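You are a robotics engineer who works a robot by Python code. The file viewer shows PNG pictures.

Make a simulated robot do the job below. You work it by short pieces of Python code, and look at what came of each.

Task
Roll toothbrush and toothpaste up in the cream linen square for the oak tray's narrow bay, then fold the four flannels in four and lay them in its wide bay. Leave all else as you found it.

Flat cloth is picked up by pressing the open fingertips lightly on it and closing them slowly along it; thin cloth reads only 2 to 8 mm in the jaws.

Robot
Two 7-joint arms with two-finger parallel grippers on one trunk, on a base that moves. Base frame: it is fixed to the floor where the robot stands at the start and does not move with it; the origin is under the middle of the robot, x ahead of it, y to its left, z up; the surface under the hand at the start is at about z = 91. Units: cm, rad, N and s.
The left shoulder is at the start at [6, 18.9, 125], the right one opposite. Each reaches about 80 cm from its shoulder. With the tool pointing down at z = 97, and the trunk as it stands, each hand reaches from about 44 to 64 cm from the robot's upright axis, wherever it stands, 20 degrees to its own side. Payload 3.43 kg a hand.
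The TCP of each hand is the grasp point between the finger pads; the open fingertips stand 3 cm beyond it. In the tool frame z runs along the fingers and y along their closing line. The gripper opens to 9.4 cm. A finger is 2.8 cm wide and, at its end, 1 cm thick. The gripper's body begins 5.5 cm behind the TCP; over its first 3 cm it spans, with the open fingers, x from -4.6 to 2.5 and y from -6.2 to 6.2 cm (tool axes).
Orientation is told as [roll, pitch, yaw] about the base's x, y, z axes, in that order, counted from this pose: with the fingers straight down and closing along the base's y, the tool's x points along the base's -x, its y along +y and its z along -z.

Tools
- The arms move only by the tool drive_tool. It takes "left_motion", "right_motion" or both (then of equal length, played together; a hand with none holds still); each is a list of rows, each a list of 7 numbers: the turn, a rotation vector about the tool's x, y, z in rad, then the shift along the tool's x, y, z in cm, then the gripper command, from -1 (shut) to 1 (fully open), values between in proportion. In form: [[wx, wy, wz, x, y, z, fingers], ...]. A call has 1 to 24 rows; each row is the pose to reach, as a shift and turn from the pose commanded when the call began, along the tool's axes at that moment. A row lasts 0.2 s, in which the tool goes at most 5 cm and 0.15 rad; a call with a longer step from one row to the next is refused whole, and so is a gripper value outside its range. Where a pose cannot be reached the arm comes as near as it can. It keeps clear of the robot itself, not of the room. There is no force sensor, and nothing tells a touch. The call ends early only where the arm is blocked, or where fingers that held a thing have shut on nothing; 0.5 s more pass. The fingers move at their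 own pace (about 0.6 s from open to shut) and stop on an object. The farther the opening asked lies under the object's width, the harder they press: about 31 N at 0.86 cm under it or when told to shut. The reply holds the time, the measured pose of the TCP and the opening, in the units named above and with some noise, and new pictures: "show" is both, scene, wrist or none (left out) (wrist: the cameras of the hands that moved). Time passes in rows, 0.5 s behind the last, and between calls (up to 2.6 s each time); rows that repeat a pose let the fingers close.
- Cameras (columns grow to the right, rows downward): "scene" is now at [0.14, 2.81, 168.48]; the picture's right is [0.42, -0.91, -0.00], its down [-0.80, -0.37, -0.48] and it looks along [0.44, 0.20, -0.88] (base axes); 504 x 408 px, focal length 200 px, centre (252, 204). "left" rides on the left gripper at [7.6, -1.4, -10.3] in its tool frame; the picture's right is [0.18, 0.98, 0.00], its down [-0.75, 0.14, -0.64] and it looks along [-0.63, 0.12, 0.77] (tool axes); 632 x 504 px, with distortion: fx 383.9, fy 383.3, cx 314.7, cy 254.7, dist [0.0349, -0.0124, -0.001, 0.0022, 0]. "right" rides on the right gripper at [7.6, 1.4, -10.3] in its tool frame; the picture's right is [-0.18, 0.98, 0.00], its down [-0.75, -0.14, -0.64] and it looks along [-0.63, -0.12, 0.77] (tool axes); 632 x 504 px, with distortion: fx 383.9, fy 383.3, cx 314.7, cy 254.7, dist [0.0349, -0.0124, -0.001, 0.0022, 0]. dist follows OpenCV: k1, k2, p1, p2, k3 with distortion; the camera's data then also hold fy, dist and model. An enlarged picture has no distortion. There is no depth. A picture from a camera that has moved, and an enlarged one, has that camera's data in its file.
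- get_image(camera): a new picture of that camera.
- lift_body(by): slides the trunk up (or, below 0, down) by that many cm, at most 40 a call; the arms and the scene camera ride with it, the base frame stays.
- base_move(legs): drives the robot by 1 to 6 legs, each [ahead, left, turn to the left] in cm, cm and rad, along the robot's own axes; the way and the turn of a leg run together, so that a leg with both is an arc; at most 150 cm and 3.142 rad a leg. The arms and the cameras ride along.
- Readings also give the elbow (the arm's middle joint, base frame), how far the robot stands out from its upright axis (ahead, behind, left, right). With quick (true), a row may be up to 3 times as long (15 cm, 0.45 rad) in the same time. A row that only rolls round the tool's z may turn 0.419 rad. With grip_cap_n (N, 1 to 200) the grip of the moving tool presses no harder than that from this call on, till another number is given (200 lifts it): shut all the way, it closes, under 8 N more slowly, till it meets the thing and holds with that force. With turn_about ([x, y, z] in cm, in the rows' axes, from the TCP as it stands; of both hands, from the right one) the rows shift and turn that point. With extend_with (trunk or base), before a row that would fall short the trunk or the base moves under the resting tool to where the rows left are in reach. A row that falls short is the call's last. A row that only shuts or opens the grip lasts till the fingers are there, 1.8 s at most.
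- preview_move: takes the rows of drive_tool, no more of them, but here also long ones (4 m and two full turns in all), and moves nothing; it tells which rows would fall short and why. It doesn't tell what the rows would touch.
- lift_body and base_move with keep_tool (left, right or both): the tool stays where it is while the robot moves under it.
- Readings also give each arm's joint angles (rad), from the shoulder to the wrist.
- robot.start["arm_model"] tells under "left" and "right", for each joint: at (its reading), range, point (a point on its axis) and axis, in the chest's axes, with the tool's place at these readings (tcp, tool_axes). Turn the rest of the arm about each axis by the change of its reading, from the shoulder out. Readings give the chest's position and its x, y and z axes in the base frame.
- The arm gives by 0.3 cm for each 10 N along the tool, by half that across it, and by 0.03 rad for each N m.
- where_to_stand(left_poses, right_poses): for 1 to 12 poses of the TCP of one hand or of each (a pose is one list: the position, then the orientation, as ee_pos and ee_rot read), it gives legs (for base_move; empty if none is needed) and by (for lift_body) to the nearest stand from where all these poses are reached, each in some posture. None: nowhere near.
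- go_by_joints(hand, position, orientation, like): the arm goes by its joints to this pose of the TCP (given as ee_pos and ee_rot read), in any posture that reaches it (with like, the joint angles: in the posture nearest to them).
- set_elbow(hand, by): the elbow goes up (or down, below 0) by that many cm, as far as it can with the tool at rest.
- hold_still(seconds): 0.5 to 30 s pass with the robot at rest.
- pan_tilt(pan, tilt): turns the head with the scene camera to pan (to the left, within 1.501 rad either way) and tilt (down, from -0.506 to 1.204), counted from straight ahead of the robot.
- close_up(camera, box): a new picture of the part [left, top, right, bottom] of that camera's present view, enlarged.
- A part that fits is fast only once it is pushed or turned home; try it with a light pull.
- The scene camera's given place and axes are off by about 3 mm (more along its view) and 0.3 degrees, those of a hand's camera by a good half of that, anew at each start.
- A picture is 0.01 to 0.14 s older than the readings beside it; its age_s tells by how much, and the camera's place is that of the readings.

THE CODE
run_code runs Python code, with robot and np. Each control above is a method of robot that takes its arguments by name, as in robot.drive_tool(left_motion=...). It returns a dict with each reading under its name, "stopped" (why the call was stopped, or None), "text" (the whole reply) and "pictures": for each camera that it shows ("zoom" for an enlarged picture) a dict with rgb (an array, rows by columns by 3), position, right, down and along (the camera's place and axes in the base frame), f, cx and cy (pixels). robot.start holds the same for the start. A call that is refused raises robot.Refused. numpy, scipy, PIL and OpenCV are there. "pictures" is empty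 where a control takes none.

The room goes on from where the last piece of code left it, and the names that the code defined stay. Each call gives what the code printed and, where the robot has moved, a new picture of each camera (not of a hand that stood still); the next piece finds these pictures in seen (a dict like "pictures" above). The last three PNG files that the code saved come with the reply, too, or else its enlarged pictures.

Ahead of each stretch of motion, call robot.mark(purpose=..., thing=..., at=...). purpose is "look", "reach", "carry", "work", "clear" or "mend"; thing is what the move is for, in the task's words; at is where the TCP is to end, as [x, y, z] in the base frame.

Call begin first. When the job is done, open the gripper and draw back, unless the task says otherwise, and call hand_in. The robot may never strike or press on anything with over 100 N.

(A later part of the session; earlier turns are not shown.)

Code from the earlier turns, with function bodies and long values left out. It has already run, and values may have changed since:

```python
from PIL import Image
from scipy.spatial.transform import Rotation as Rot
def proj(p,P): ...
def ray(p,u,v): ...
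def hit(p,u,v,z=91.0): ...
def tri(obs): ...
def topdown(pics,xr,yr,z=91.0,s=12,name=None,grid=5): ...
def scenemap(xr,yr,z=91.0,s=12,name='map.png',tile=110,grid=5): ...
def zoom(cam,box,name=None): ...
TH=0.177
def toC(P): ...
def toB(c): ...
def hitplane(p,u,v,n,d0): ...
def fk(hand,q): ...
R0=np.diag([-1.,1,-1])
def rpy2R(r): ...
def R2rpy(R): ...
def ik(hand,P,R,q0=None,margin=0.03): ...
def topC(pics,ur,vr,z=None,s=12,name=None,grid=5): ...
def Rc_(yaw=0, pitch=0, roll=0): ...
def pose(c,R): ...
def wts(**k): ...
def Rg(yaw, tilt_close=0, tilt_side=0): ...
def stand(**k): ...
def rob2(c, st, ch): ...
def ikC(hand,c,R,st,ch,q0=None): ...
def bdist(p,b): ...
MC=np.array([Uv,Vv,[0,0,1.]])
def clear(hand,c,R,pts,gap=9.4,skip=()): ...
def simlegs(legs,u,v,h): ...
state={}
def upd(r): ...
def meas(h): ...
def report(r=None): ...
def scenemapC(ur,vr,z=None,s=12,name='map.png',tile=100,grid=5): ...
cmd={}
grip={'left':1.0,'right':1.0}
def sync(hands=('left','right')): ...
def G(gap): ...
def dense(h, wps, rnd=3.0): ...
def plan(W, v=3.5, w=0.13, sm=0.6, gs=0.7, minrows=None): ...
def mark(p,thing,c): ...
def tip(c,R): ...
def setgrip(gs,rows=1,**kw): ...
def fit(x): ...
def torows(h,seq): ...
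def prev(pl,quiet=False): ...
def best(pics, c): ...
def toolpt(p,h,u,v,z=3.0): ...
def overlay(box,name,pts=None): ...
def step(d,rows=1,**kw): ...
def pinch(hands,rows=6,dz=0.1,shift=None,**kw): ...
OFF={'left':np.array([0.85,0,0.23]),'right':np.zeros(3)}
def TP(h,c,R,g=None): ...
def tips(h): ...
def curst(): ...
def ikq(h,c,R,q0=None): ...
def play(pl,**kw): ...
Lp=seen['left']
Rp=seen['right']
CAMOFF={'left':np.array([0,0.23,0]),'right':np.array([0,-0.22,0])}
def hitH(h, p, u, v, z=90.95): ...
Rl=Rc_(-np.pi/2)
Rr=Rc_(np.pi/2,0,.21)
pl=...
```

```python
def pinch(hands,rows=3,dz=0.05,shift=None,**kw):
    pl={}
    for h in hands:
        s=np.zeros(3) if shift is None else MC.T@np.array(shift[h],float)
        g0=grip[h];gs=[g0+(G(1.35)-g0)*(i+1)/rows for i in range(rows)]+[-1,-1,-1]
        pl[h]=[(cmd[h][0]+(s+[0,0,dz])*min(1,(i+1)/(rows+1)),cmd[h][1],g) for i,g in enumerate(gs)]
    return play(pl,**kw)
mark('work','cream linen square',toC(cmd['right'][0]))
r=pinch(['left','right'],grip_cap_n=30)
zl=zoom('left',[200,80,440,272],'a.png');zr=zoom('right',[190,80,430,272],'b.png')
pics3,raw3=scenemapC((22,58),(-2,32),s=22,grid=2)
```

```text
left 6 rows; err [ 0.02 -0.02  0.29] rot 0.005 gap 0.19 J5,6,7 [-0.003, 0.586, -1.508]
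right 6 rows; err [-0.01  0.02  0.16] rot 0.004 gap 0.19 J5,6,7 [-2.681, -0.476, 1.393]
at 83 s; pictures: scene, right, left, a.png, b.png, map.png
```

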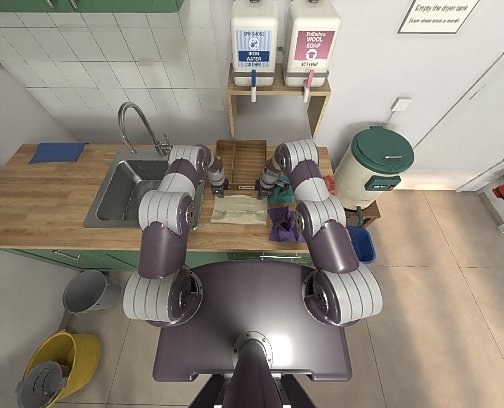

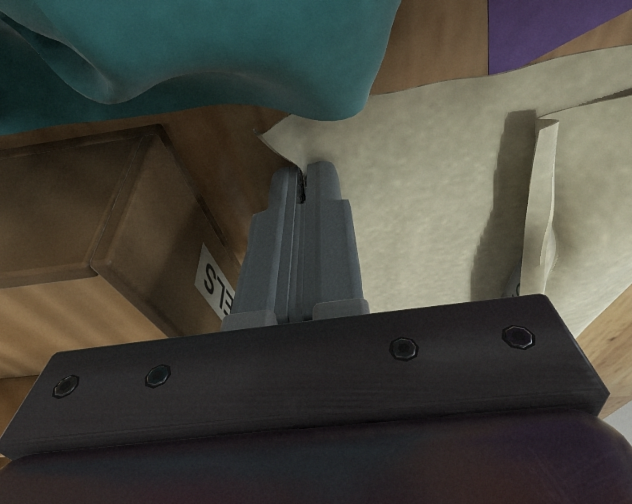

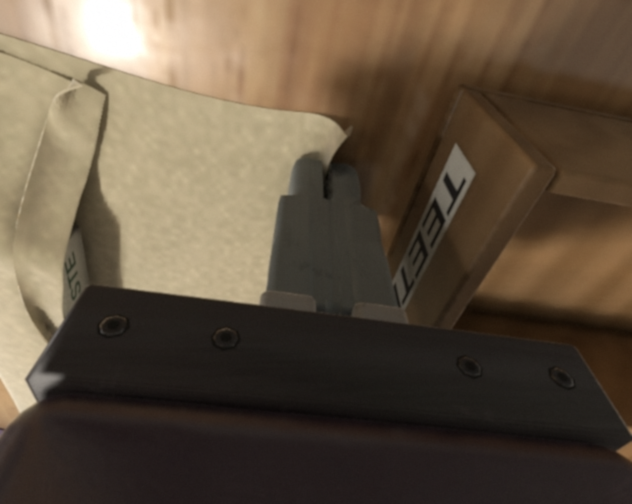

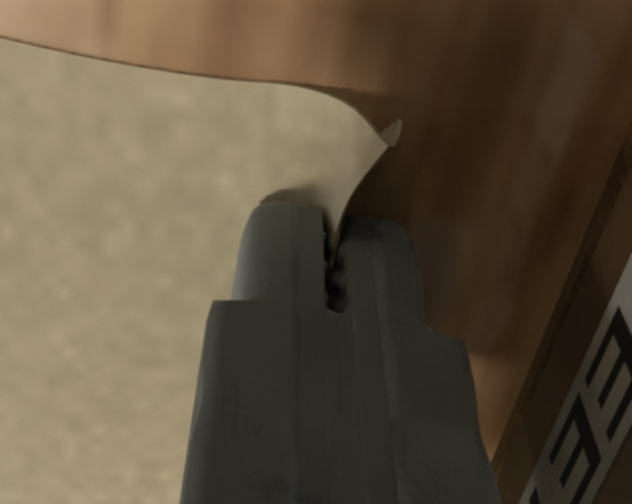

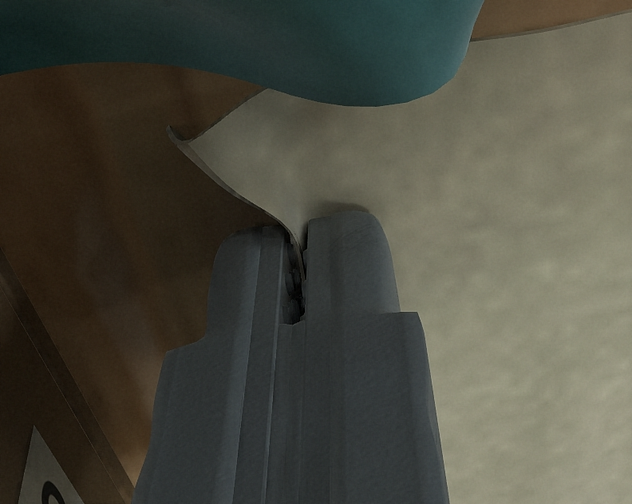

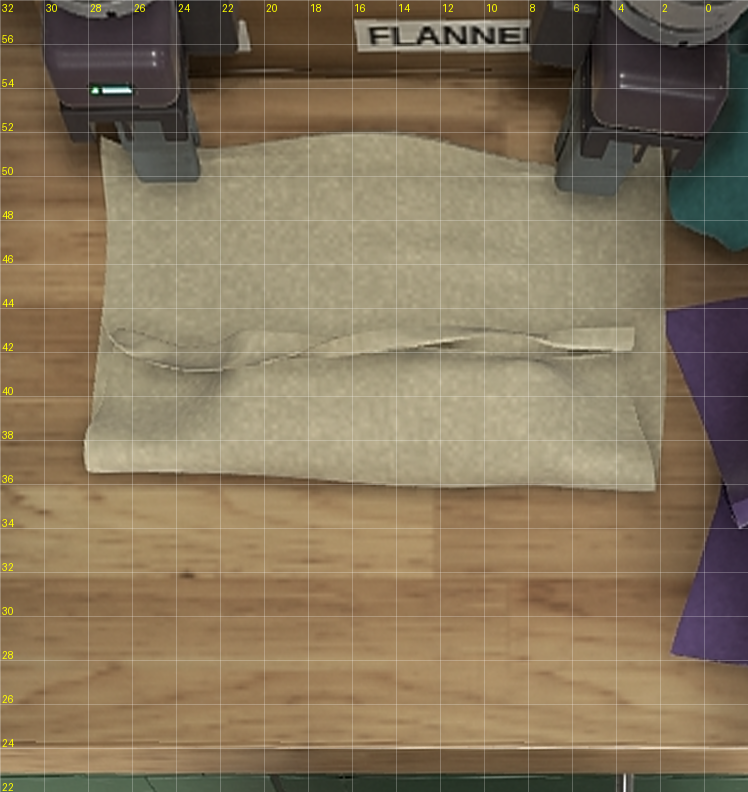

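```python
Lp=seen['left'];Rp=seen['right']
print('paste far side',[hitH('left',Lp,*uv,91.1) for uv in [(88,275),(80,232)]],[hitH('right',Rp,*uv,91.1) for uv in [(516,290)]])
def shoulder(h):
    st,ch=curst();s=np.array([5.86,18.85 if h=='left' else -18.9]);c,sn=np.cos(st[2]),np.sin(st[2])
    return np.array([st[0]+c*s[0]-sn*s[1],st[1]+sn*s[0]+c*s[1]])
def Rrad(h,c,yaw,tilt,side=0):
    d=np.array(c[:2])+OFF[h][:2]-shoulder(h);a=np.arctan2(d[1],d[0])
    return Rot.from_euler('z',TH+a).as_matrix()@Rot.from_rotvec([side,-tilt,0]).as_matrix()@Rot.from_euler('z',yaw-a).as_matrix()@R0
def simq(pl,every=1):
    for h in pl:
        q=state[h+'_joint angles']
        for i,(P,R,g) in enumerate(pl[h]):
            q,e,pts=ikq(h,toC(P),R,q)
            if i%every==0 or i==len(pl[h])-1: print(h,i,toC(P),round(e,2),q)
PL=[(49.9,93.2,0),(48.6,95.8,.05),(45.6,98.7,.18),(41.2,99.8,.35),(37.0,98.1,.55),(35.2,94.6,.72),(35.5,92.3,.8)]
PR=[(49.3,93.1,0),(48.2,95.4,.05),(45.4,98.1,.18),(41.4,99.1,.35),(37.6,97.6,.55),(35.6,94.5,.72),(35.5,92.4,.8)]
W={'left':[TP('left',[u,24.5,z],Rrad('left',[u,24.5],-np.pi/2,t)) for u,z,t in PL],
   'right':[TP('right',[u,5.5,z],Rc_(np.pi/2,t,s)) for (u,z,t),s in zip(PR,(.24,.28,.3,.3,.24,.15,.1))]}
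pl=plan(W,v=1.7,w=.1)
prev(pl);simq(pl,2)
```

```text
paste far side [array([40.97, 18.12, 91.1 ]), array([41.1 , 20.67, 91.1 ])] [array([40.2 , 15.16, 91.1 ])]
18 rows: every row is in reach
left 0 [51.31 24.5  94.53] 0.0 [-0.07  1.14  0.37  1.06  0.    0.56 -1.52]
left 2 [50.17 24.5  97.46] 0.0 [-0.07  1.    0.42  1.19  0.    0.51 -1.52]
left 4 [48.2  24.52 99.95] 0.0 [-0.07  0.83  0.5   1.36  0.    0.36 -1.52]
left 6 [ 45.64  24.53 101.85] 0.0 [-0.07  0.66  0.59  1.54  0.01  0.16 -1.52]
left 8 [ 42.51  24.56 102.55] 0.0 [-0.08  0.52  0.7   1.71 -0.01 -0.09 -1.5 ]
left 10 [ 39.44  24.58 102.19] 0.0 [-0.08  0.44  0.82  1.83 -0.   -0.37 -1.5 ]
left 12 [ 36.54  24.61 100.86] 0.0 [-0.09  0.43  0.97  1.88 -0.   -0.68 -1.5 ]
left 14 [34.76 24.64 98.26] 0.0 [-0.09  0.53  1.11  1.81 -0.   -0.98 -1.49]
left 16 [34.17 24.66 95.28] 0.0 [-0.09  0.68  1.21  1.66 -0.   -1.19 -1.49]
left 17 [34.2  24.66 94.62] 0.0 [-0.09  0.72  1.22  1.62 -0.   -1.22 -1.49]
right 0 [49.79  4.85 94.38] 0.0 [-0.23  1.4  -0.19  1.46 -2.66 -0.47  1.38]
right 2 [48.8   4.74 96.92] 0.0 [-0.21  1.3  -0.17  1.58 -2.52 -0.43  1.23]
right 4 [47.02  4.65 99.14] 0.0 [-0.22  1.16 -0.1   1.75 -2.16 -0.31  0.86]
right 6 [ 44.62   4.62 100.89] 0.0 [-0.24  0.86  0.3   1.73 -1.52 -0.24  0.23]
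right 8 [ 41.75   4.63 101.52] 0.0 [-0.27  0.45  0.95  1.49 -1.01 -0.23 -0.25]
right 10 [ 38.94   4.7  101.22] 0.0 [-0.34  0.08  1.51  1.24 -0.55 -0.22 -0.65]
right 12 [ 36.26   4.82 100.05] 0.0 [-0.45  0.03  1.63  1.3   0.07 -0.41 -1.18]
right 14 [34.37  5.01 97.76] 0.0 [-0.6   0.18  1.63  1.31  0.36 -0.67 -1.32]
right 16 [33.43  5.19 95.08] 0.0 [-0.73  0.39  1.63  1.2   0.57 -0.84 -1.37]
right 17 [33.35  5.23 94.48] 0.0 [-0.76  0.43  1.63  1.16  0.6  -0.87 -1.38]
at 83 s; pictures: scene
```

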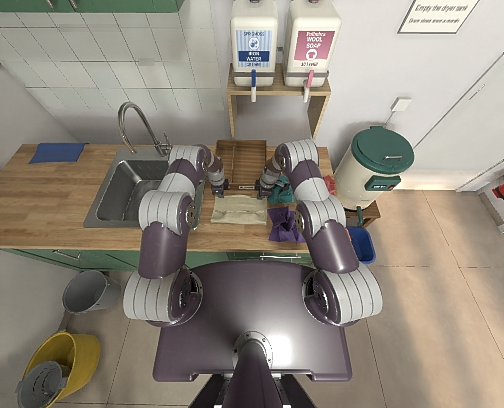

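```python
mark('work','cream linen square',W['right'][-1][0])
r=play(pl);report()
pics3,raw3=scenemapC((22,58),(-2,32),s=22,grid=2)
```

```text
left 18 rows; err [-0.09  0.07  0.08] rot 0.004 gap 0.19 J5,6,7 [0.01, -1.211, -1.492]
right 18 rows; err [-0.03 -0.06  0.01] rot 0.006 gap 0.19 J5,6,7 [0.497, -1.054, -1.258]
t=87.2 stop=None base=[-2.1   8.09],0.014 chest z=131.94
 left: [34.12 24.74 94.7 ] z[ 0.71 -0.05 -0.7 ] x[ 0.02  1.   -0.05] gap 0.19 q[-0.1   0.71  1.21  1.63  0.01 -1.21 -1.49] el[ 26.97  25.13 135.3 ]
 right: [33.32  5.17 94.49] z[ 0.72  0.09 -0.69] x[ 0.04 -1.   -0.09] gap 0.19 q[-0.73  0.73  1.15  1.55  0.5  -1.05 -1.26] el[ 21.72   6.18 135.61]
at 87 s; pictures: scene, right, left, map.png
```

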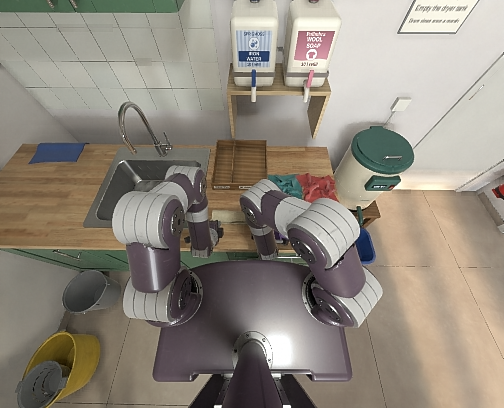

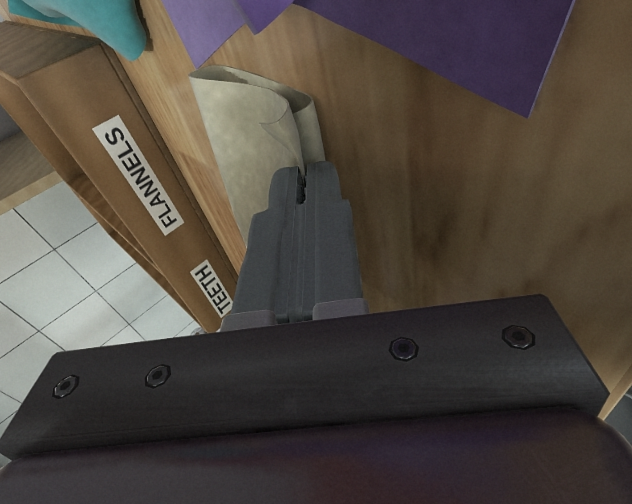

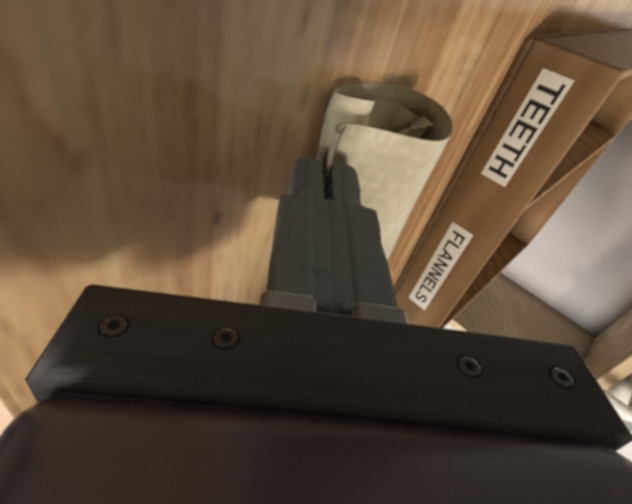

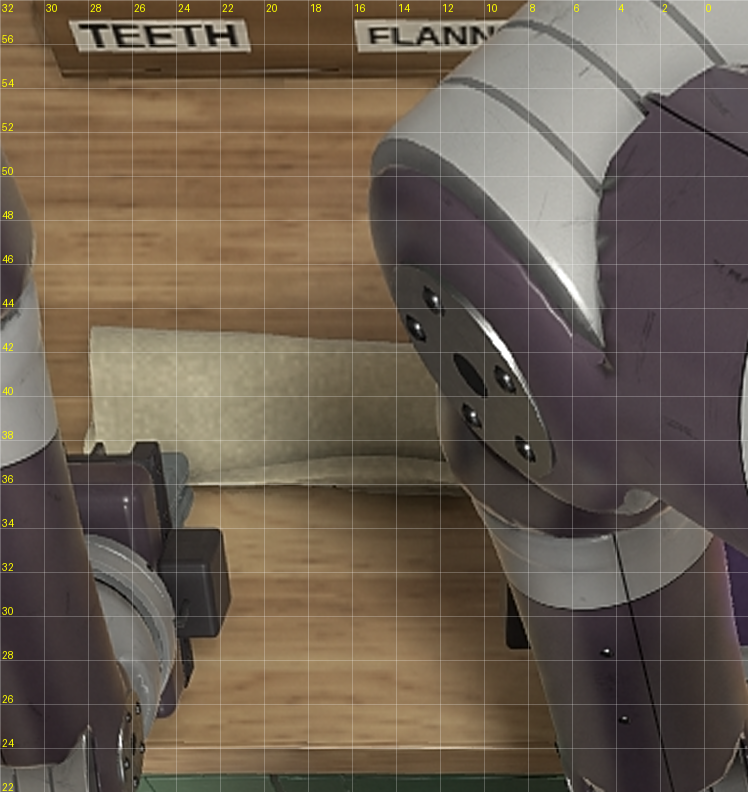

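```python
Rl=cmd['left'][1];Rr=cmd['right'][1]
r=play(plan({'left':[TP('left',[34.9,24.5,92.1],Rl)],'right':[TP('right',[34.8,5.5,92.2],Rr)]},v=.6,sm=.3))
mark('clear','cream linen square',[35,-14,104])
r=setgrip({'left':G(1.3),'right':G(1.3)})
Image.fromarray(robot.get_image(camera='left')['pictures']['left']['rgb']).save('a.png')
W={'left':[TP('left',[32.6,24.5,92.2],Rl),TP('left',[32.5,24.5,96],Rrad('left',[32.5,24.5],-np.pi/2,.55),G(3)),TP('left',[37,24,99.5],Rrad('left',[37,24],-np.pi/2,.15),G(6)),TP('left',[40,23,100],Rrad('left',[40,23],-np.pi/2,0),G(7.5))],
   'right':[TP('right',[32.6,5.5,92.3],Rr),TP('right',[32,2,97],Rrad('right',[32,2],np.pi/2,.55),G(2.6)),TP('right',[35,-7,101],Rrad('right',[35,-7],np.pi/2,.2)),TP('right',[38,-15,103],Rrad('right',[38,-15],np.pi/2,0))]}
pl=plan(W,v=[1.2,3,3.5,3.5],w=.12)
prev(pl);simq(pl,2)
```

```text
left 2 rows; err [-0.06  0.13  0.09] rot 0.004 gap 0.19 J5,6,7 [0.012, -1.229, -1.491]
right 2 rows; err [ 0.04 -0.02 -0.03] rot 0.007 gap 0.19 J5,6,7 [0.513, -1.065, -1.243]
left 1 rows; err [-0.06  0.08  0.09] rot 0.005 gap 1.28 J5,6,7 [0.014, -1.227, -1.489]
right 1 rows; err [ 0.03 -0.02 -0.01] rot 0.007 gap 1.28 J5,6,7 [0.513, -1.063, -1.243]
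12 rows: right hand would fall short: row 11, 12 (row 11: joint 5 at its end (1 is at the shoulder); short by 1.2 cm and 0.035 rad; another posture of the arm reaches the last pose; with extend_with the robot looks for a place from which the rows are in reach)
left 0 [33.11 24.66 94.44] 0.0 [-0.1   0.73  1.24  1.63  0.   -1.26 -1.49]
left 2 [31.41 24.66 95.2 ] 0.0 [-0.1   0.68  1.25  1.7   0.01 -1.25 -1.49]
left 4 [31.79 24.63 98.24] 0.0 [-0.1   0.5   1.1   1.9   0.   -0.94 -1.49]
left 6 [ 34.5   24.34 100.68] 0.0 [-0.1   0.43  0.88  1.92 -0.   -0.44 -1.48]
left 8 [ 37.69  23.93 102.67] 0.0 [-0.1   0.49  0.69  1.8   0.01  0.03 -1.49]
left 10 [ 40.3   23.17 103.14] 0.0 [-0.12  0.59  0.58  1.65  0.    0.29 -1.47]
left 11 [ 40.85  23.   103.23] 0.0 [-0.12  0.61  0.56  1.62  0.    0.35 -1.47]
right 0 [32.18  5.23 94.3 ] 0.0 [-0.8   0.74  1.17  1.55  0.55 -1.06 -1.22]
right 2 [30.5   4.61 95.21] 0.0 [-0.8   0.67  1.19  1.63  0.5  -1.05 -1.17]
right 4 [30.6   1.79 98.88] 0.0 [-0.47  0.44  1.12  1.87  0.08 -0.87 -1.16]
right 6 [ 32.43  -2.72 101.68] 0.0 [-0.24  0.34  0.95  1.96 -0.08 -0.49 -1.25]
right 8 [ 34.75  -7.83 104.09] 0.0 [-0.08  0.33  0.79  1.92 -0.11 -0.08 -1.37]
right 10 [ 37.43 -13.73 105.67] 0.0 [ 0.11  0.37  0.74  1.73  0.02  0.28 -1.69]
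right 11 [ 38. -15. 106.] 0.0 [ 0.14  0.39  0.71  1.69 -0.    0.35 -1.69]
at 89 s; pictures: scene, right, left, a.png
```

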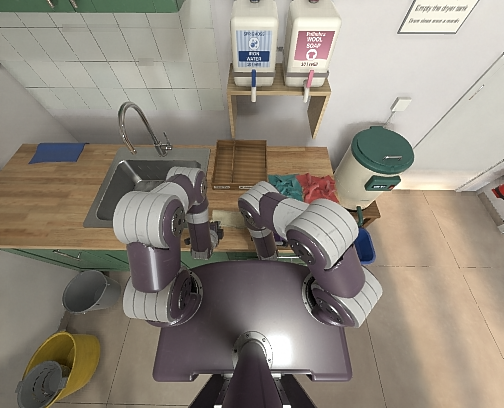

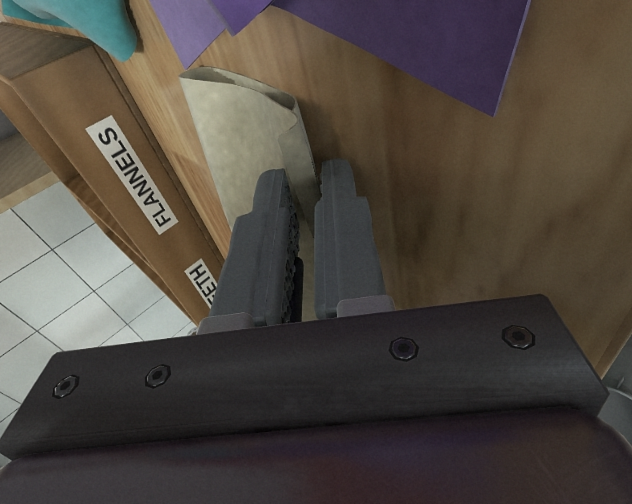

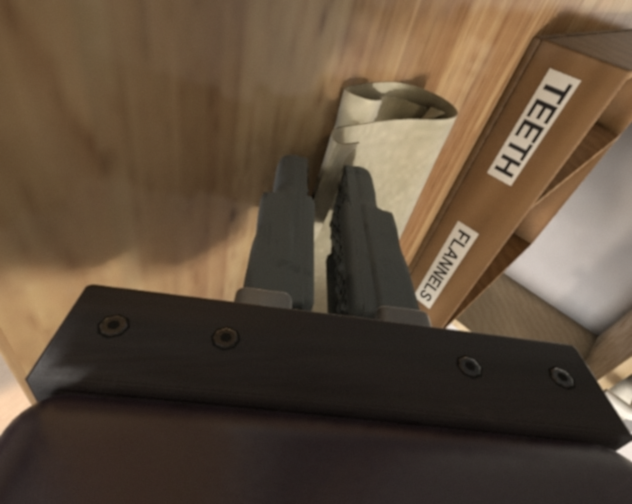

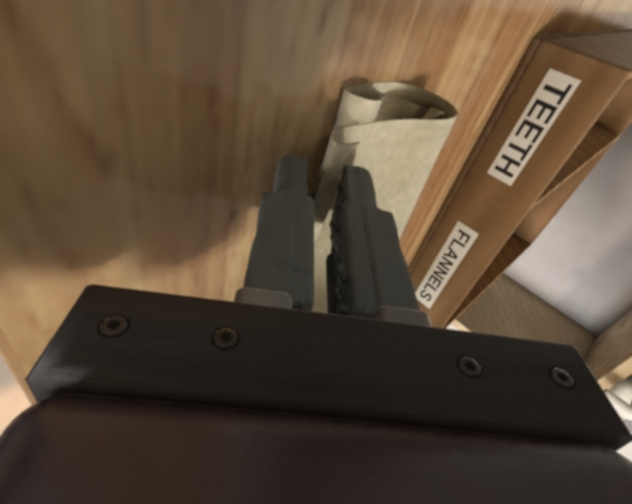

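```python
def inplane(pl,h,i0=0,i1=None,ramp=3):
    rows=pl[h];sh=shoulder(h)
    for i in range(len(rows)):
        wgt=np.clip((i-i0+ramp)/ramp,0,1)
        if i1 is not None: wgt=min(wgt,np.clip((i1+ramp-i)/ramp,0,1))
        P,R,g=rows[i];d=toC(P)[:2]-sh;n=MC.T@np.array([-d[1],d[0],0]);n/=np.linalg.norm(n)
        z=R[:,2];z2=z-(z@n)*n;z2/=np.linalg.norm(z2);ax=np.cross(z,z2)
        rows[i]=(P,Rot.from_rotvec(ax*wgt).as_matrix()@R,g)
    return pl
inplane(pl,'right',5);inplane(pl,'left',5)
ok=prev(pl)
if ok:
    r=play(pl);report()
    pics3,raw3=scenemapC((22,58),(-2,32),s=22,grid=2)
```

```text
12 rows: every row is in reach
Traceback (most recent call last):
  File "code48", line 14, in <module>
    r=play(pl);report()
  File "code40", line 5, in play
    r=upd(robot.drive_tool(**{h+'_motion':torows(h,pl[h][a:b]) for h in pl},**kw))
          ~~~~~~~~~~~~~~~~^^^^^^^^^^^^^^^^^^^^^^^^^^^^^^^^^^^^^^^^^^^^^^^^^^^^^^^
Refused: row 4 steps farther than a row can; nothing moved
at 89 s; pictures: scene
```

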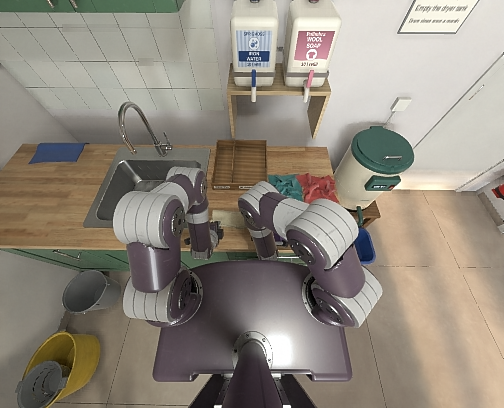

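```python
pl=plan(W,v=[1.2,3,3.5,3.5],w=.1)
inplane(pl,'right',6,ramp=4);inplane(pl,'left',6,ramp=4)
def maxstep(pl):
    m=[0,0]
    for h in pl:
        s=[cmd[h]]+[x[:2] for x in pl[h]]
        for a,b in zip(s[:-1],s[1:]):
            m[0]=max(m[0],np.linalg.norm(a[0]-b[0]));m[1]=max(m[1],Rot.from_matrix(a[1].T@b[1]).magnitude())
    return m
print(maxstep(pl))
if prev(pl):
    r=play(pl);report()
    pics3,raw3=scenemapC((22,58),(-2,32),s=22,grid=2)
```

```text
[np.float64(3.384855029443469), 0.12958247501726514]
13 rows: every row is in reach
left 13 rows; err [-0.06 -0.02  0.04] rot 0.002 gap 7.62 J5,6,7 [0.0, 0.356, -1.459]
right 13 rows; err [ 0.09 -0.06 -0.01] rot 0.005 gap 2.59 J5,6,7 [-0.005, 0.314, -1.7]
t=92.3 stop=None base=[-2.09  8.08],0.014 chest z=131.94
 left: [ 40.79  22.98 103.27] z[-0.  0. -1.] x[0. 1. 0.] gap 7.62 q[-0.13  0.62  0.55  1.62  0.    0.36 -1.46] el[ 28.05  24.43 148.  ]
 right: [ 38.09 -15.06 105.99] z[ 0. -0. -1.] x[ 0. -1.  0.] gap 2.59 q[ 0.14  0.49  0.53  1.8  -0.01  0.31 -1.7 ] el[ 26.33 -13.54 151.2 ]
at 92 s; pictures: scene, right, left, map.png
```

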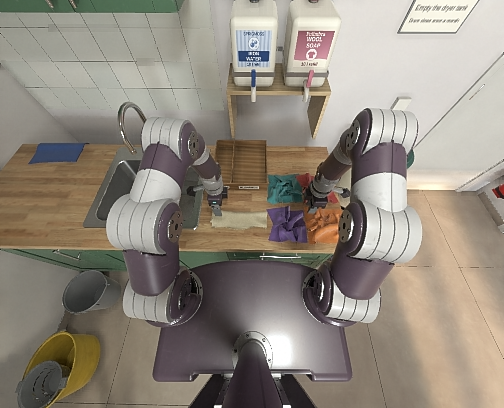

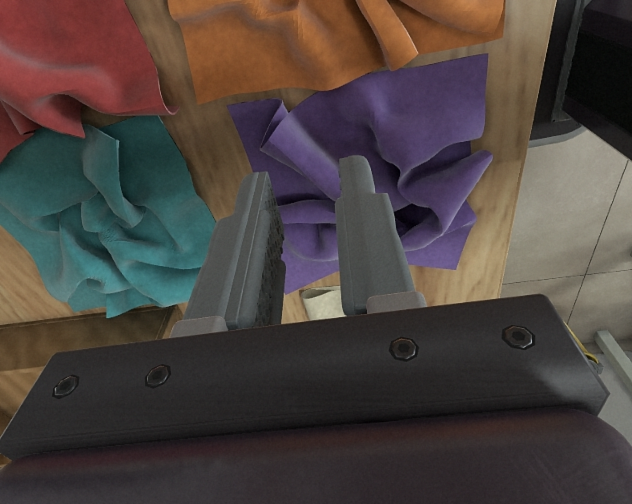

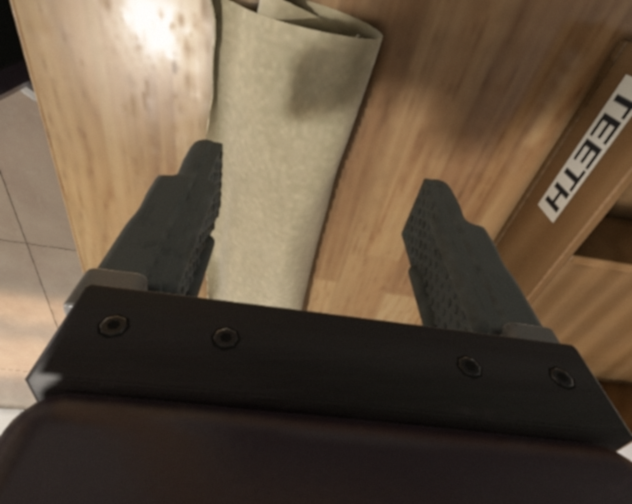

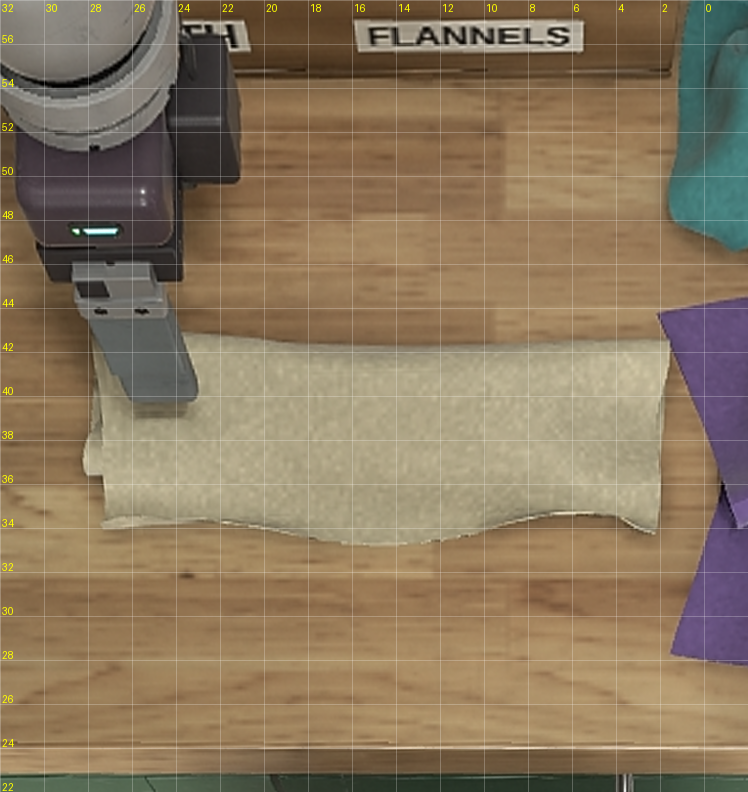

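```python
picsT,rawT=scenemapC((50,88),(-2,34),z=96.6,s=20,grid=2,name='tray.png',tile=70)
sync()
RG=Rc_(-np.pi/2,0,-.42);print(MC@RG[:,2])
W={'left':[TP('left',[38.9,19.3,96.3],Rc_(-np.pi/2,0,-.36),G(7.8)),TP('left',[38.8,17.5,93.5],RG),TP('left',[38.8,17.3,91.7],RG)]}
pl=plan(W,v=[2.5,2,1],w=.1)
prev(pl);simq(pl,2)
```

```text
[-0.   -0.41 -0.91]
9 rows: every row is in reach
left 0 [ 40.69  22.71 102.87] 0.0 [-0.11  0.62  0.57  1.62  0.11  0.34 -1.58]
left 2 [ 40.17  21.41 100.92] 0.0 [-0.05  0.57  0.77  1.47  0.61  0.38 -2.12]
left 4 [39.73 19.96 98.64] 0.0 [-0.    0.59  0.94  1.31  0.91  0.48 -2.43]
left 6 [39.65 18.66 95.9 ] 0.0 [-0.01  0.67  0.99  1.2   1.02  0.5  -2.53]
left 8 [39.65 18.52 94.67] 0.0 [-0.02  0.71  1.    1.17  1.03  0.49 -2.54]
at 92 s; pictures: scene, tray.png
```

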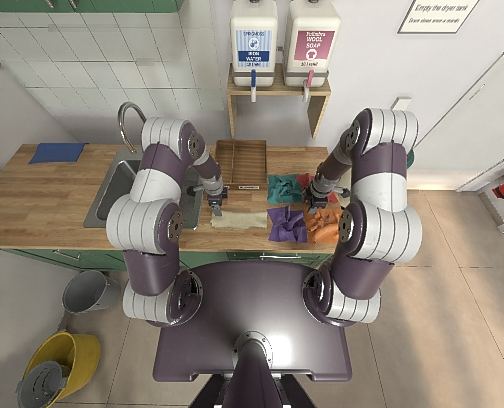

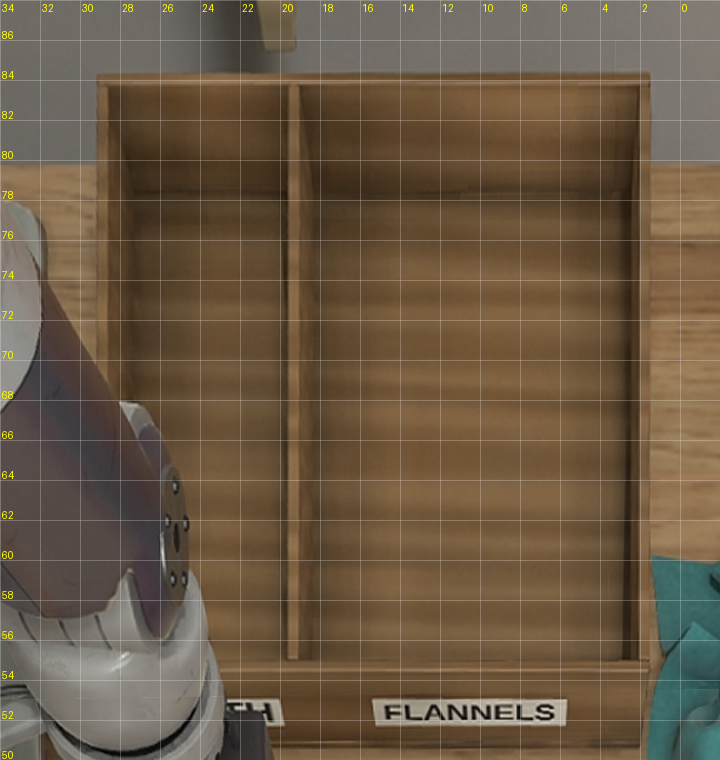

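```python
mark('reach','linen roll',W['left'][-1][0])
r=play(pl)
Image.fromarray(robot.get_image(camera='left')['pictures']['left']['rgb']).save('a.png')
if not r['bad']:
    r=setgrip({'left':-1},grip_cap_n=9)
pics3,raw3=scenemapC((22,58),(-2,32),s=22,grid=2)
```

```text
left 9 rows; err [0.07 0.02 0.01] rot 0.005 gap 7.9 J5,6,7 [1.045, 0.487, -2.555]
left 1 rows; err [0.05 0.08 0.03] rot 0.003 gap 4.42 J5,6,7 [1.056, 0.492, -2.567]
at 97 s; pictures: scene, left, a.png, map.png
```

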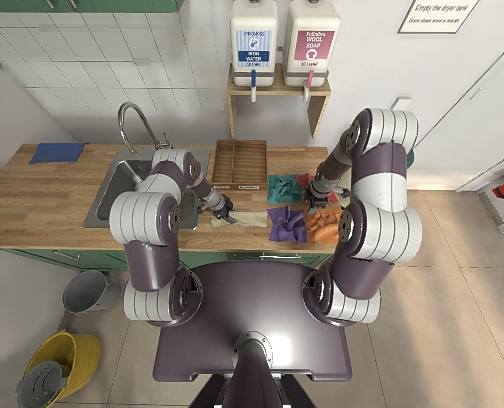

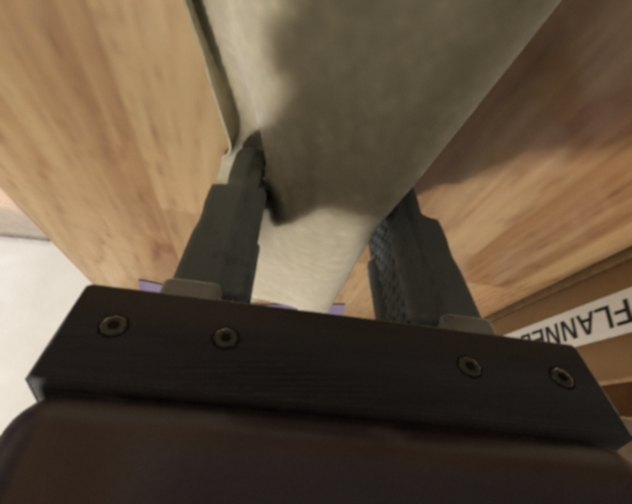

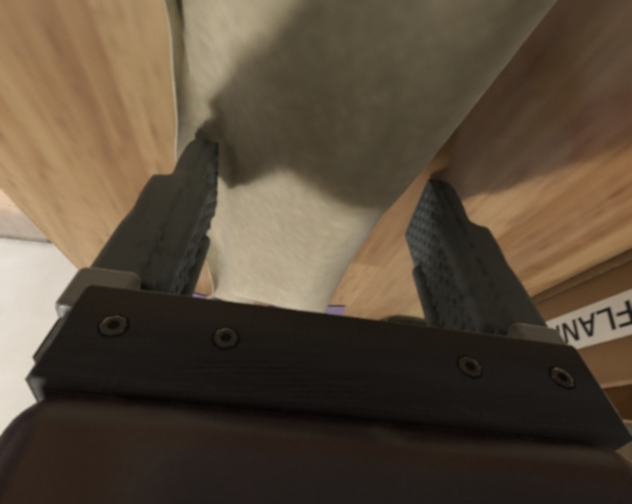

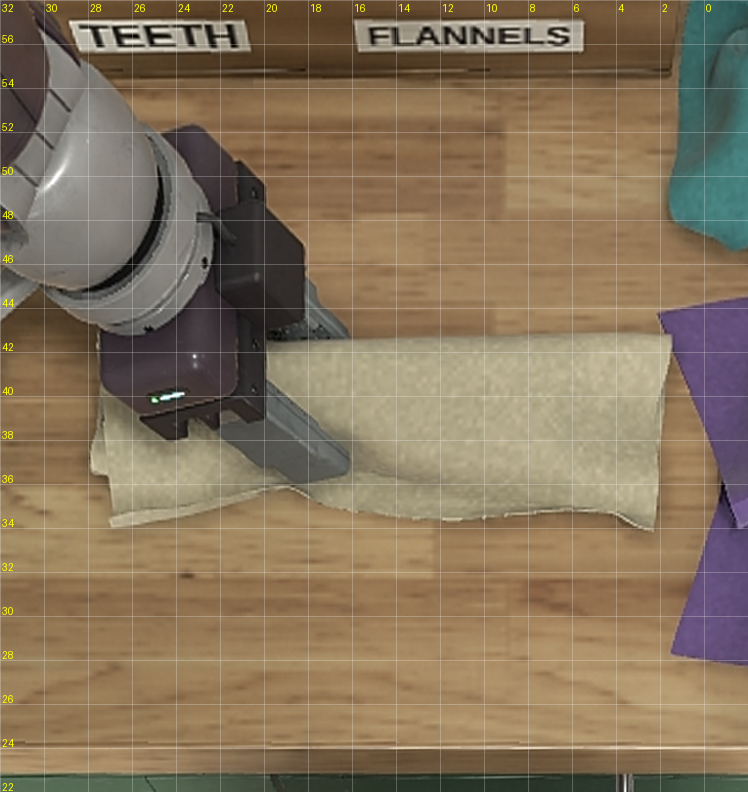

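```python
mark('carry','linen roll',tip([67,24.1,92.3],Rc_(0,.42)))
pl=plan({'left':[TP('left',[38.9,17.5,95],RG),TP('left',[40,18,99],RG)]},v=[1.3,2])
r=play(pl)
pics3,raw3=scenemapC((22,58),(-2,32),z=100,s=22,grid=2)
zr=robot.get_image(camera='right')['pictures']['right'];Image.fromarray(zr['rgb']).save('a.png')
```

```text
STOPPED stopped in row 5 (left hand): the held thing left the tool; the commanded pose is now the measured one []
at 99 s; pictures: scene, left, map.png, a.png
```

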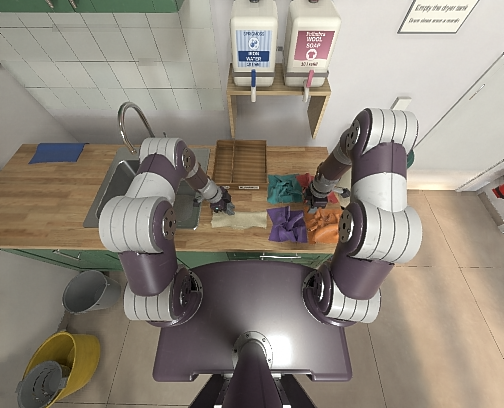

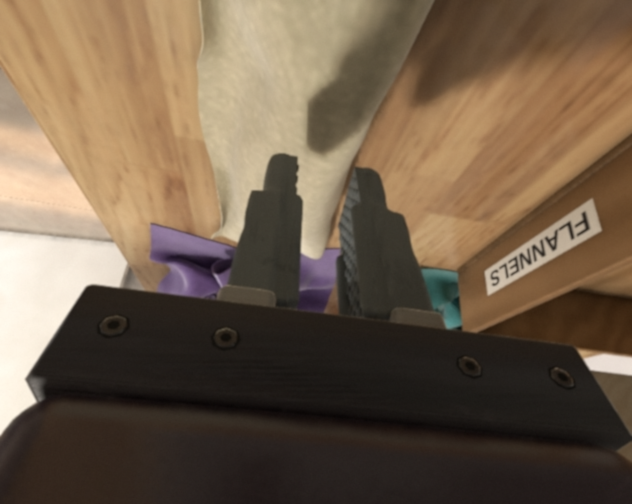

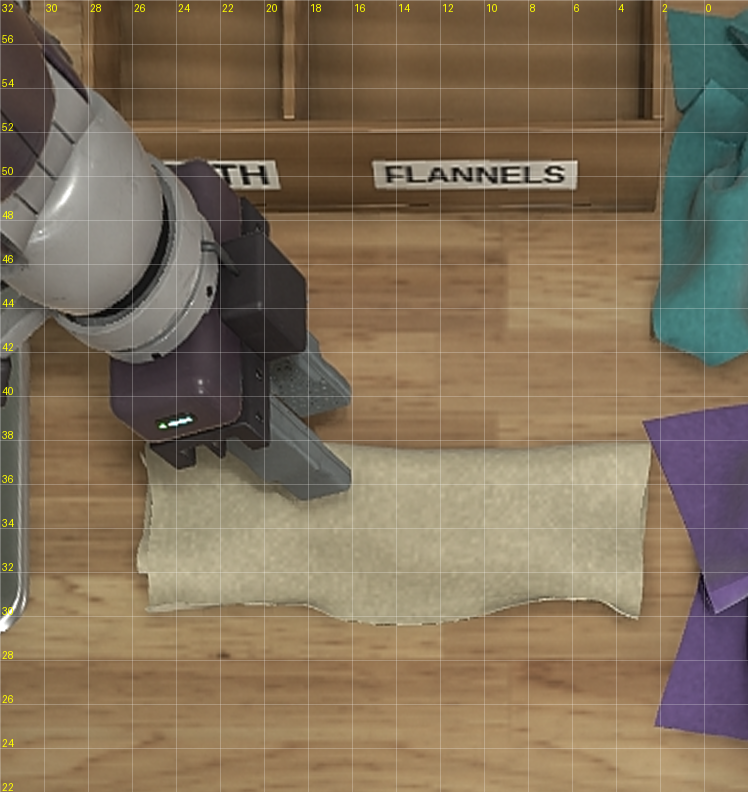

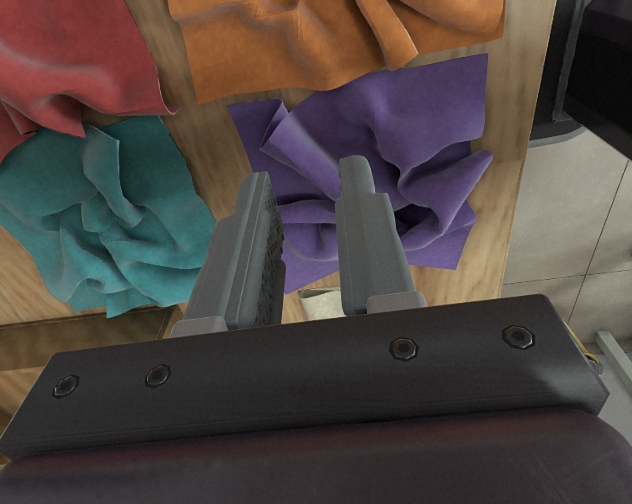

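```python
report();print(r['text'][:1500])
pics3,raw3=scenemapC((26,50),(-2,32),s=28,grid=2,tile=60)
for t in (.25,.3):
  for ch in (124,128,132):
    R=Rc_(0,t);c=TP('left',[66.5,24.1,92],R)[0];q,e,pts=ikC('left',c,R,curst()[0],ch);print(t,ch,round(e,2),q)
```

```text
t=98.6 stop=stopped in row 5 (left hand): the held thing left the tool; the commanded pose is now the measured one base=[-2.09  8.08],0.014 chest z=131.93
 left: [40.2  19.01 99.74] z[ 0.   -0.41 -0.91] x[ 0.    0.91 -0.41] gap 3.23 q[-0.01  0.6   0.88  1.34  0.96  0.52 -2.47] el[ 28.04  27.39 143.1 ]
 right: [ 38.08 -15.07 106.01] z[ 0. -0. -1.] x[ 0. -1.  0.] gap 2.59 q[ 0.14  0.49  0.53  1.8  -0.01  0.31 -1.7 ] el[ 26.23 -13.53 151.29]
time_s: 98.6
left_ee_pos: [36.22, 25.79, 99.74]
left_ee_rot: [0.005, -0.42, -1.398]
left_finger_gap: 3.23
left_joint angles: [-0.01, 0.597, 0.881, 1.342, 0.958, 0.522, -2.466]
left_elbow: [22.78, 31.9, 143.1]
right_ee_pos: [40.14, -8.13, 106.01]
right_ee_rot: [0.0, 0.002, 1.752]
right_finger_gap: 2.59
right_joint angles: [0.145, 0.492, 0.531, 1.803, -0.007, 0.314, -1.698]
right_elbow: [28.2, -8.7, 151.29]
left joints allow a turn about the tool's z of: [0.873, -5.76]
trunk travel left (down, up): [-89.2, 9.8]
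robot x, y, heading: [-3.48, 7.59, 0.191]
stands out: [48.0, 24.0, 26.0, 34.0]
chest position: [-3.87, 7.71, 131.93]
chest axes: [[0.9817, 0.1906, -0.0017], [-0.1906, 0.9817, 0.0002], [0.0017, 0.0001, 1.0]]
head pan, tilt: [0.0, 1.051]
stopped in row 5 (left hand): the held thing left the tool; the commanded pose is now the measured one
0.25 124 0.0 [-0.06  1.55 -0.12  0.56 -0.02  0.89  0.06]
0.25 128 0.15 [-0.06  1.76 -0.22  0.41 -0.01  0.93  0.06]
0.25 132 0.89 [-0.06  1.86 -0.22  0.34 -0.02  0.87  0.06]
0.3 124 0.0 [-0.06  1.44 -0.05  0.72 -0.02  0.73  0.06]
0.3 128 0.0 [-0.06  1.59 -0.09  0.61 -0.02  0.74  0.06]
0.3 132 0.14 [-0.06  1.87 -0.22  0.34 -0.02  0.84  0.06]
at 100 s; pictures: map.png
```

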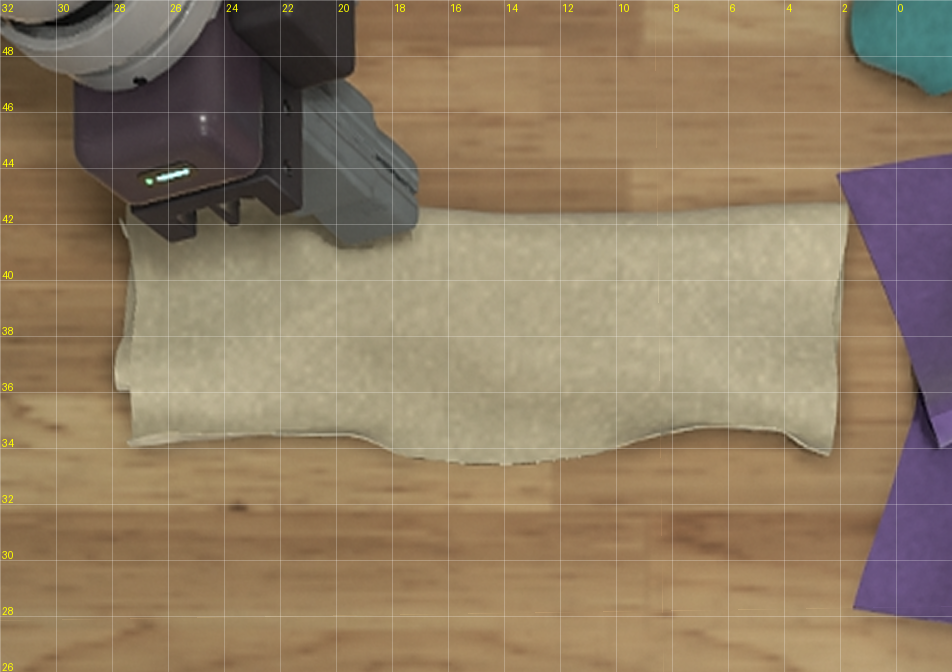

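```python
upd(robot.hold_still(seconds=0.5)) if False else None
sync(['left']);grip['left']=G(1.0)
RG=Rc_(-np.pi/2,0,-.25)
W={'left':[TP('left',[38.7,16.6,96.6],Rc_(-np.pi/2,0,-.3),G(7.0)),TP('left',[38.7,15.6,93.2],RG),TP('left',[38.7,15.5,91.0],RG)]}
pl=plan(W,v=[2,1.8,.9],w=.1,gs=.35)
mark('mend','linen roll',W['left'][-1][0])
r=play(pl,grip_cap_n=30)
```

```text
left 10 rows; err [ 0.04 -0.05  0.22] rot 0.005 gap 6.94 J5,6,7 [0.853, 0.325, -2.232]
at 103 s; pictures: scene, left
```

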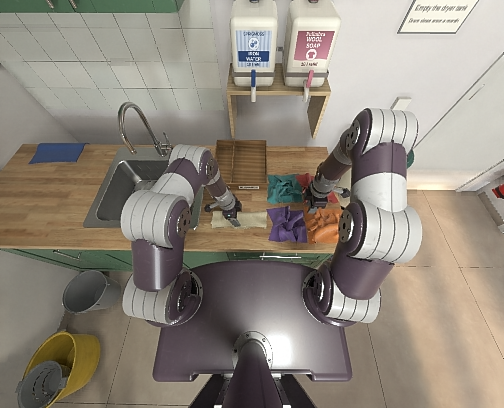

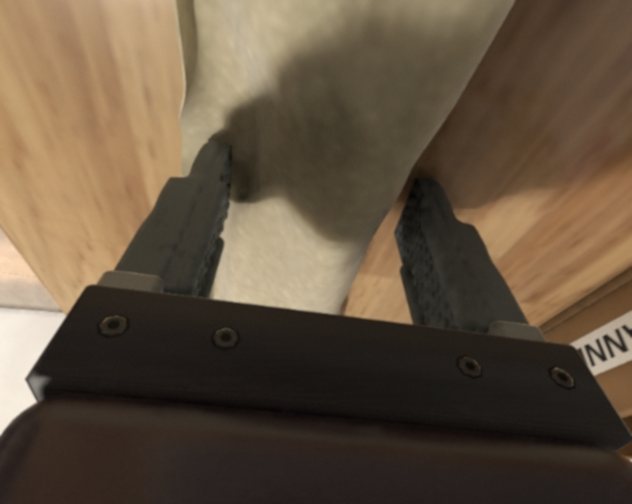

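```python
P,R=cmd['left']
r=play({'left':[(P+[0,0,.22],R,G(5.6)),(P+[0,0,.22],R,-1)]},grip_cap_n=11)
Image.fromarray(robot.get_image(camera='left')['pictures']['left']['rgb']).save('a.png')
pics3,raw3=scenemapC((26,50),(-2,32),s=28,grid=2,tile=60)
```

```text
left 2 rows; err [ 0.04 -0.07  0.1 ] rot 0.005 gap 4.45 J5,6,7 [0.855, 0.326, -2.234]
at 105 s; pictures: scene, left, a.png, map.png
```

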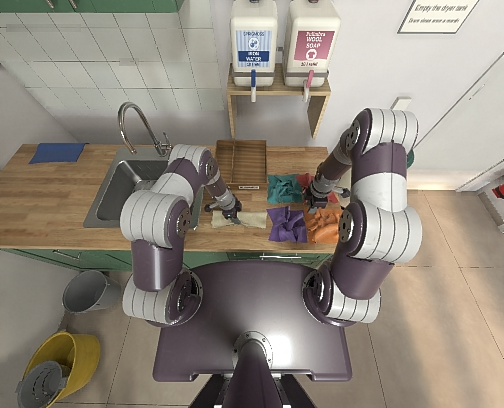

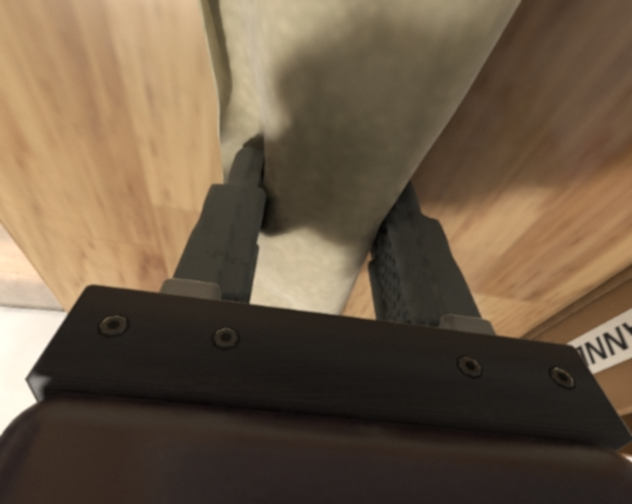

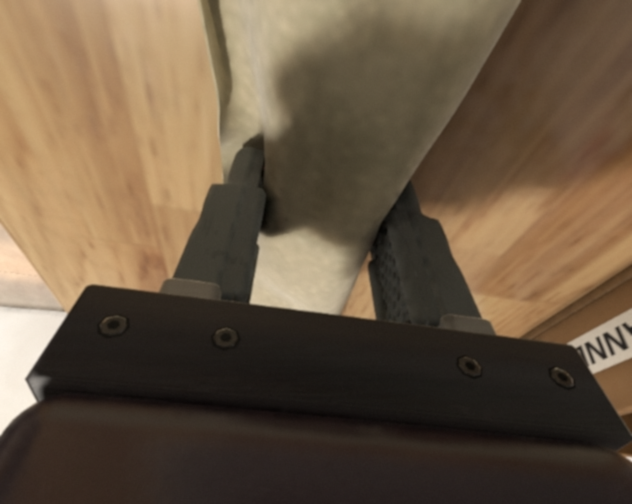

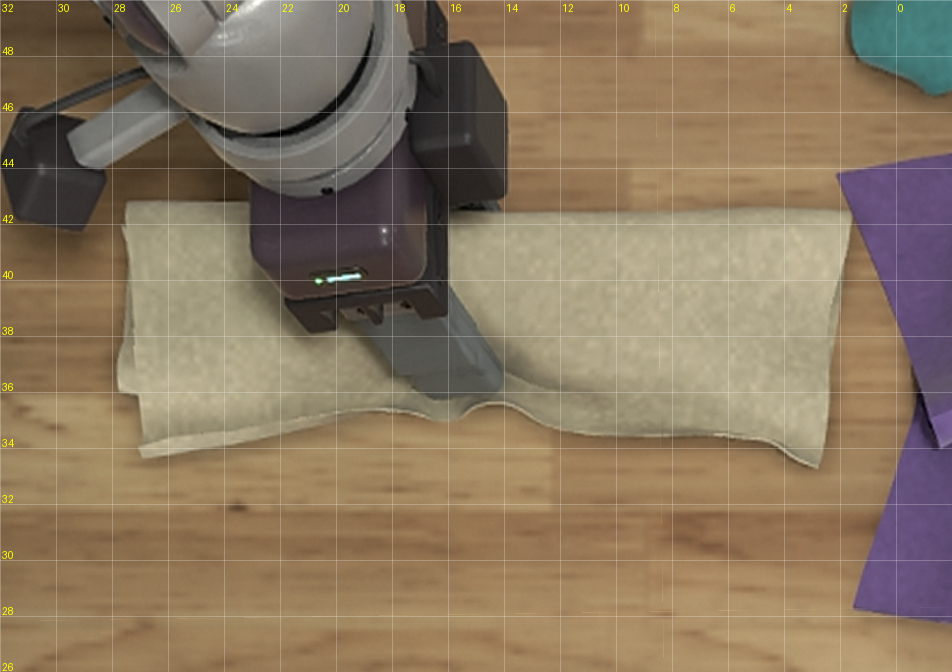

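```python
mark('carry','linen roll',tip([68.8,24.1,92.3],Rc_(0,.25)))
pl=plan({'left':[TP('left',[38.7,15.5,92.2],RG),TP('left',[38.8,15.5,94.6],RG)]},v=[.5,1])
r=play(pl)
pics3,raw3=scenemapC((26,50),(-2,32),s=28,grid=2,tile=60)
```

```text
STOPPED stopped in row 6 (left hand): the held thing left the tool; the commanded pose is now the measured one []
at 108 s; pictures: scene, left, map.png
```

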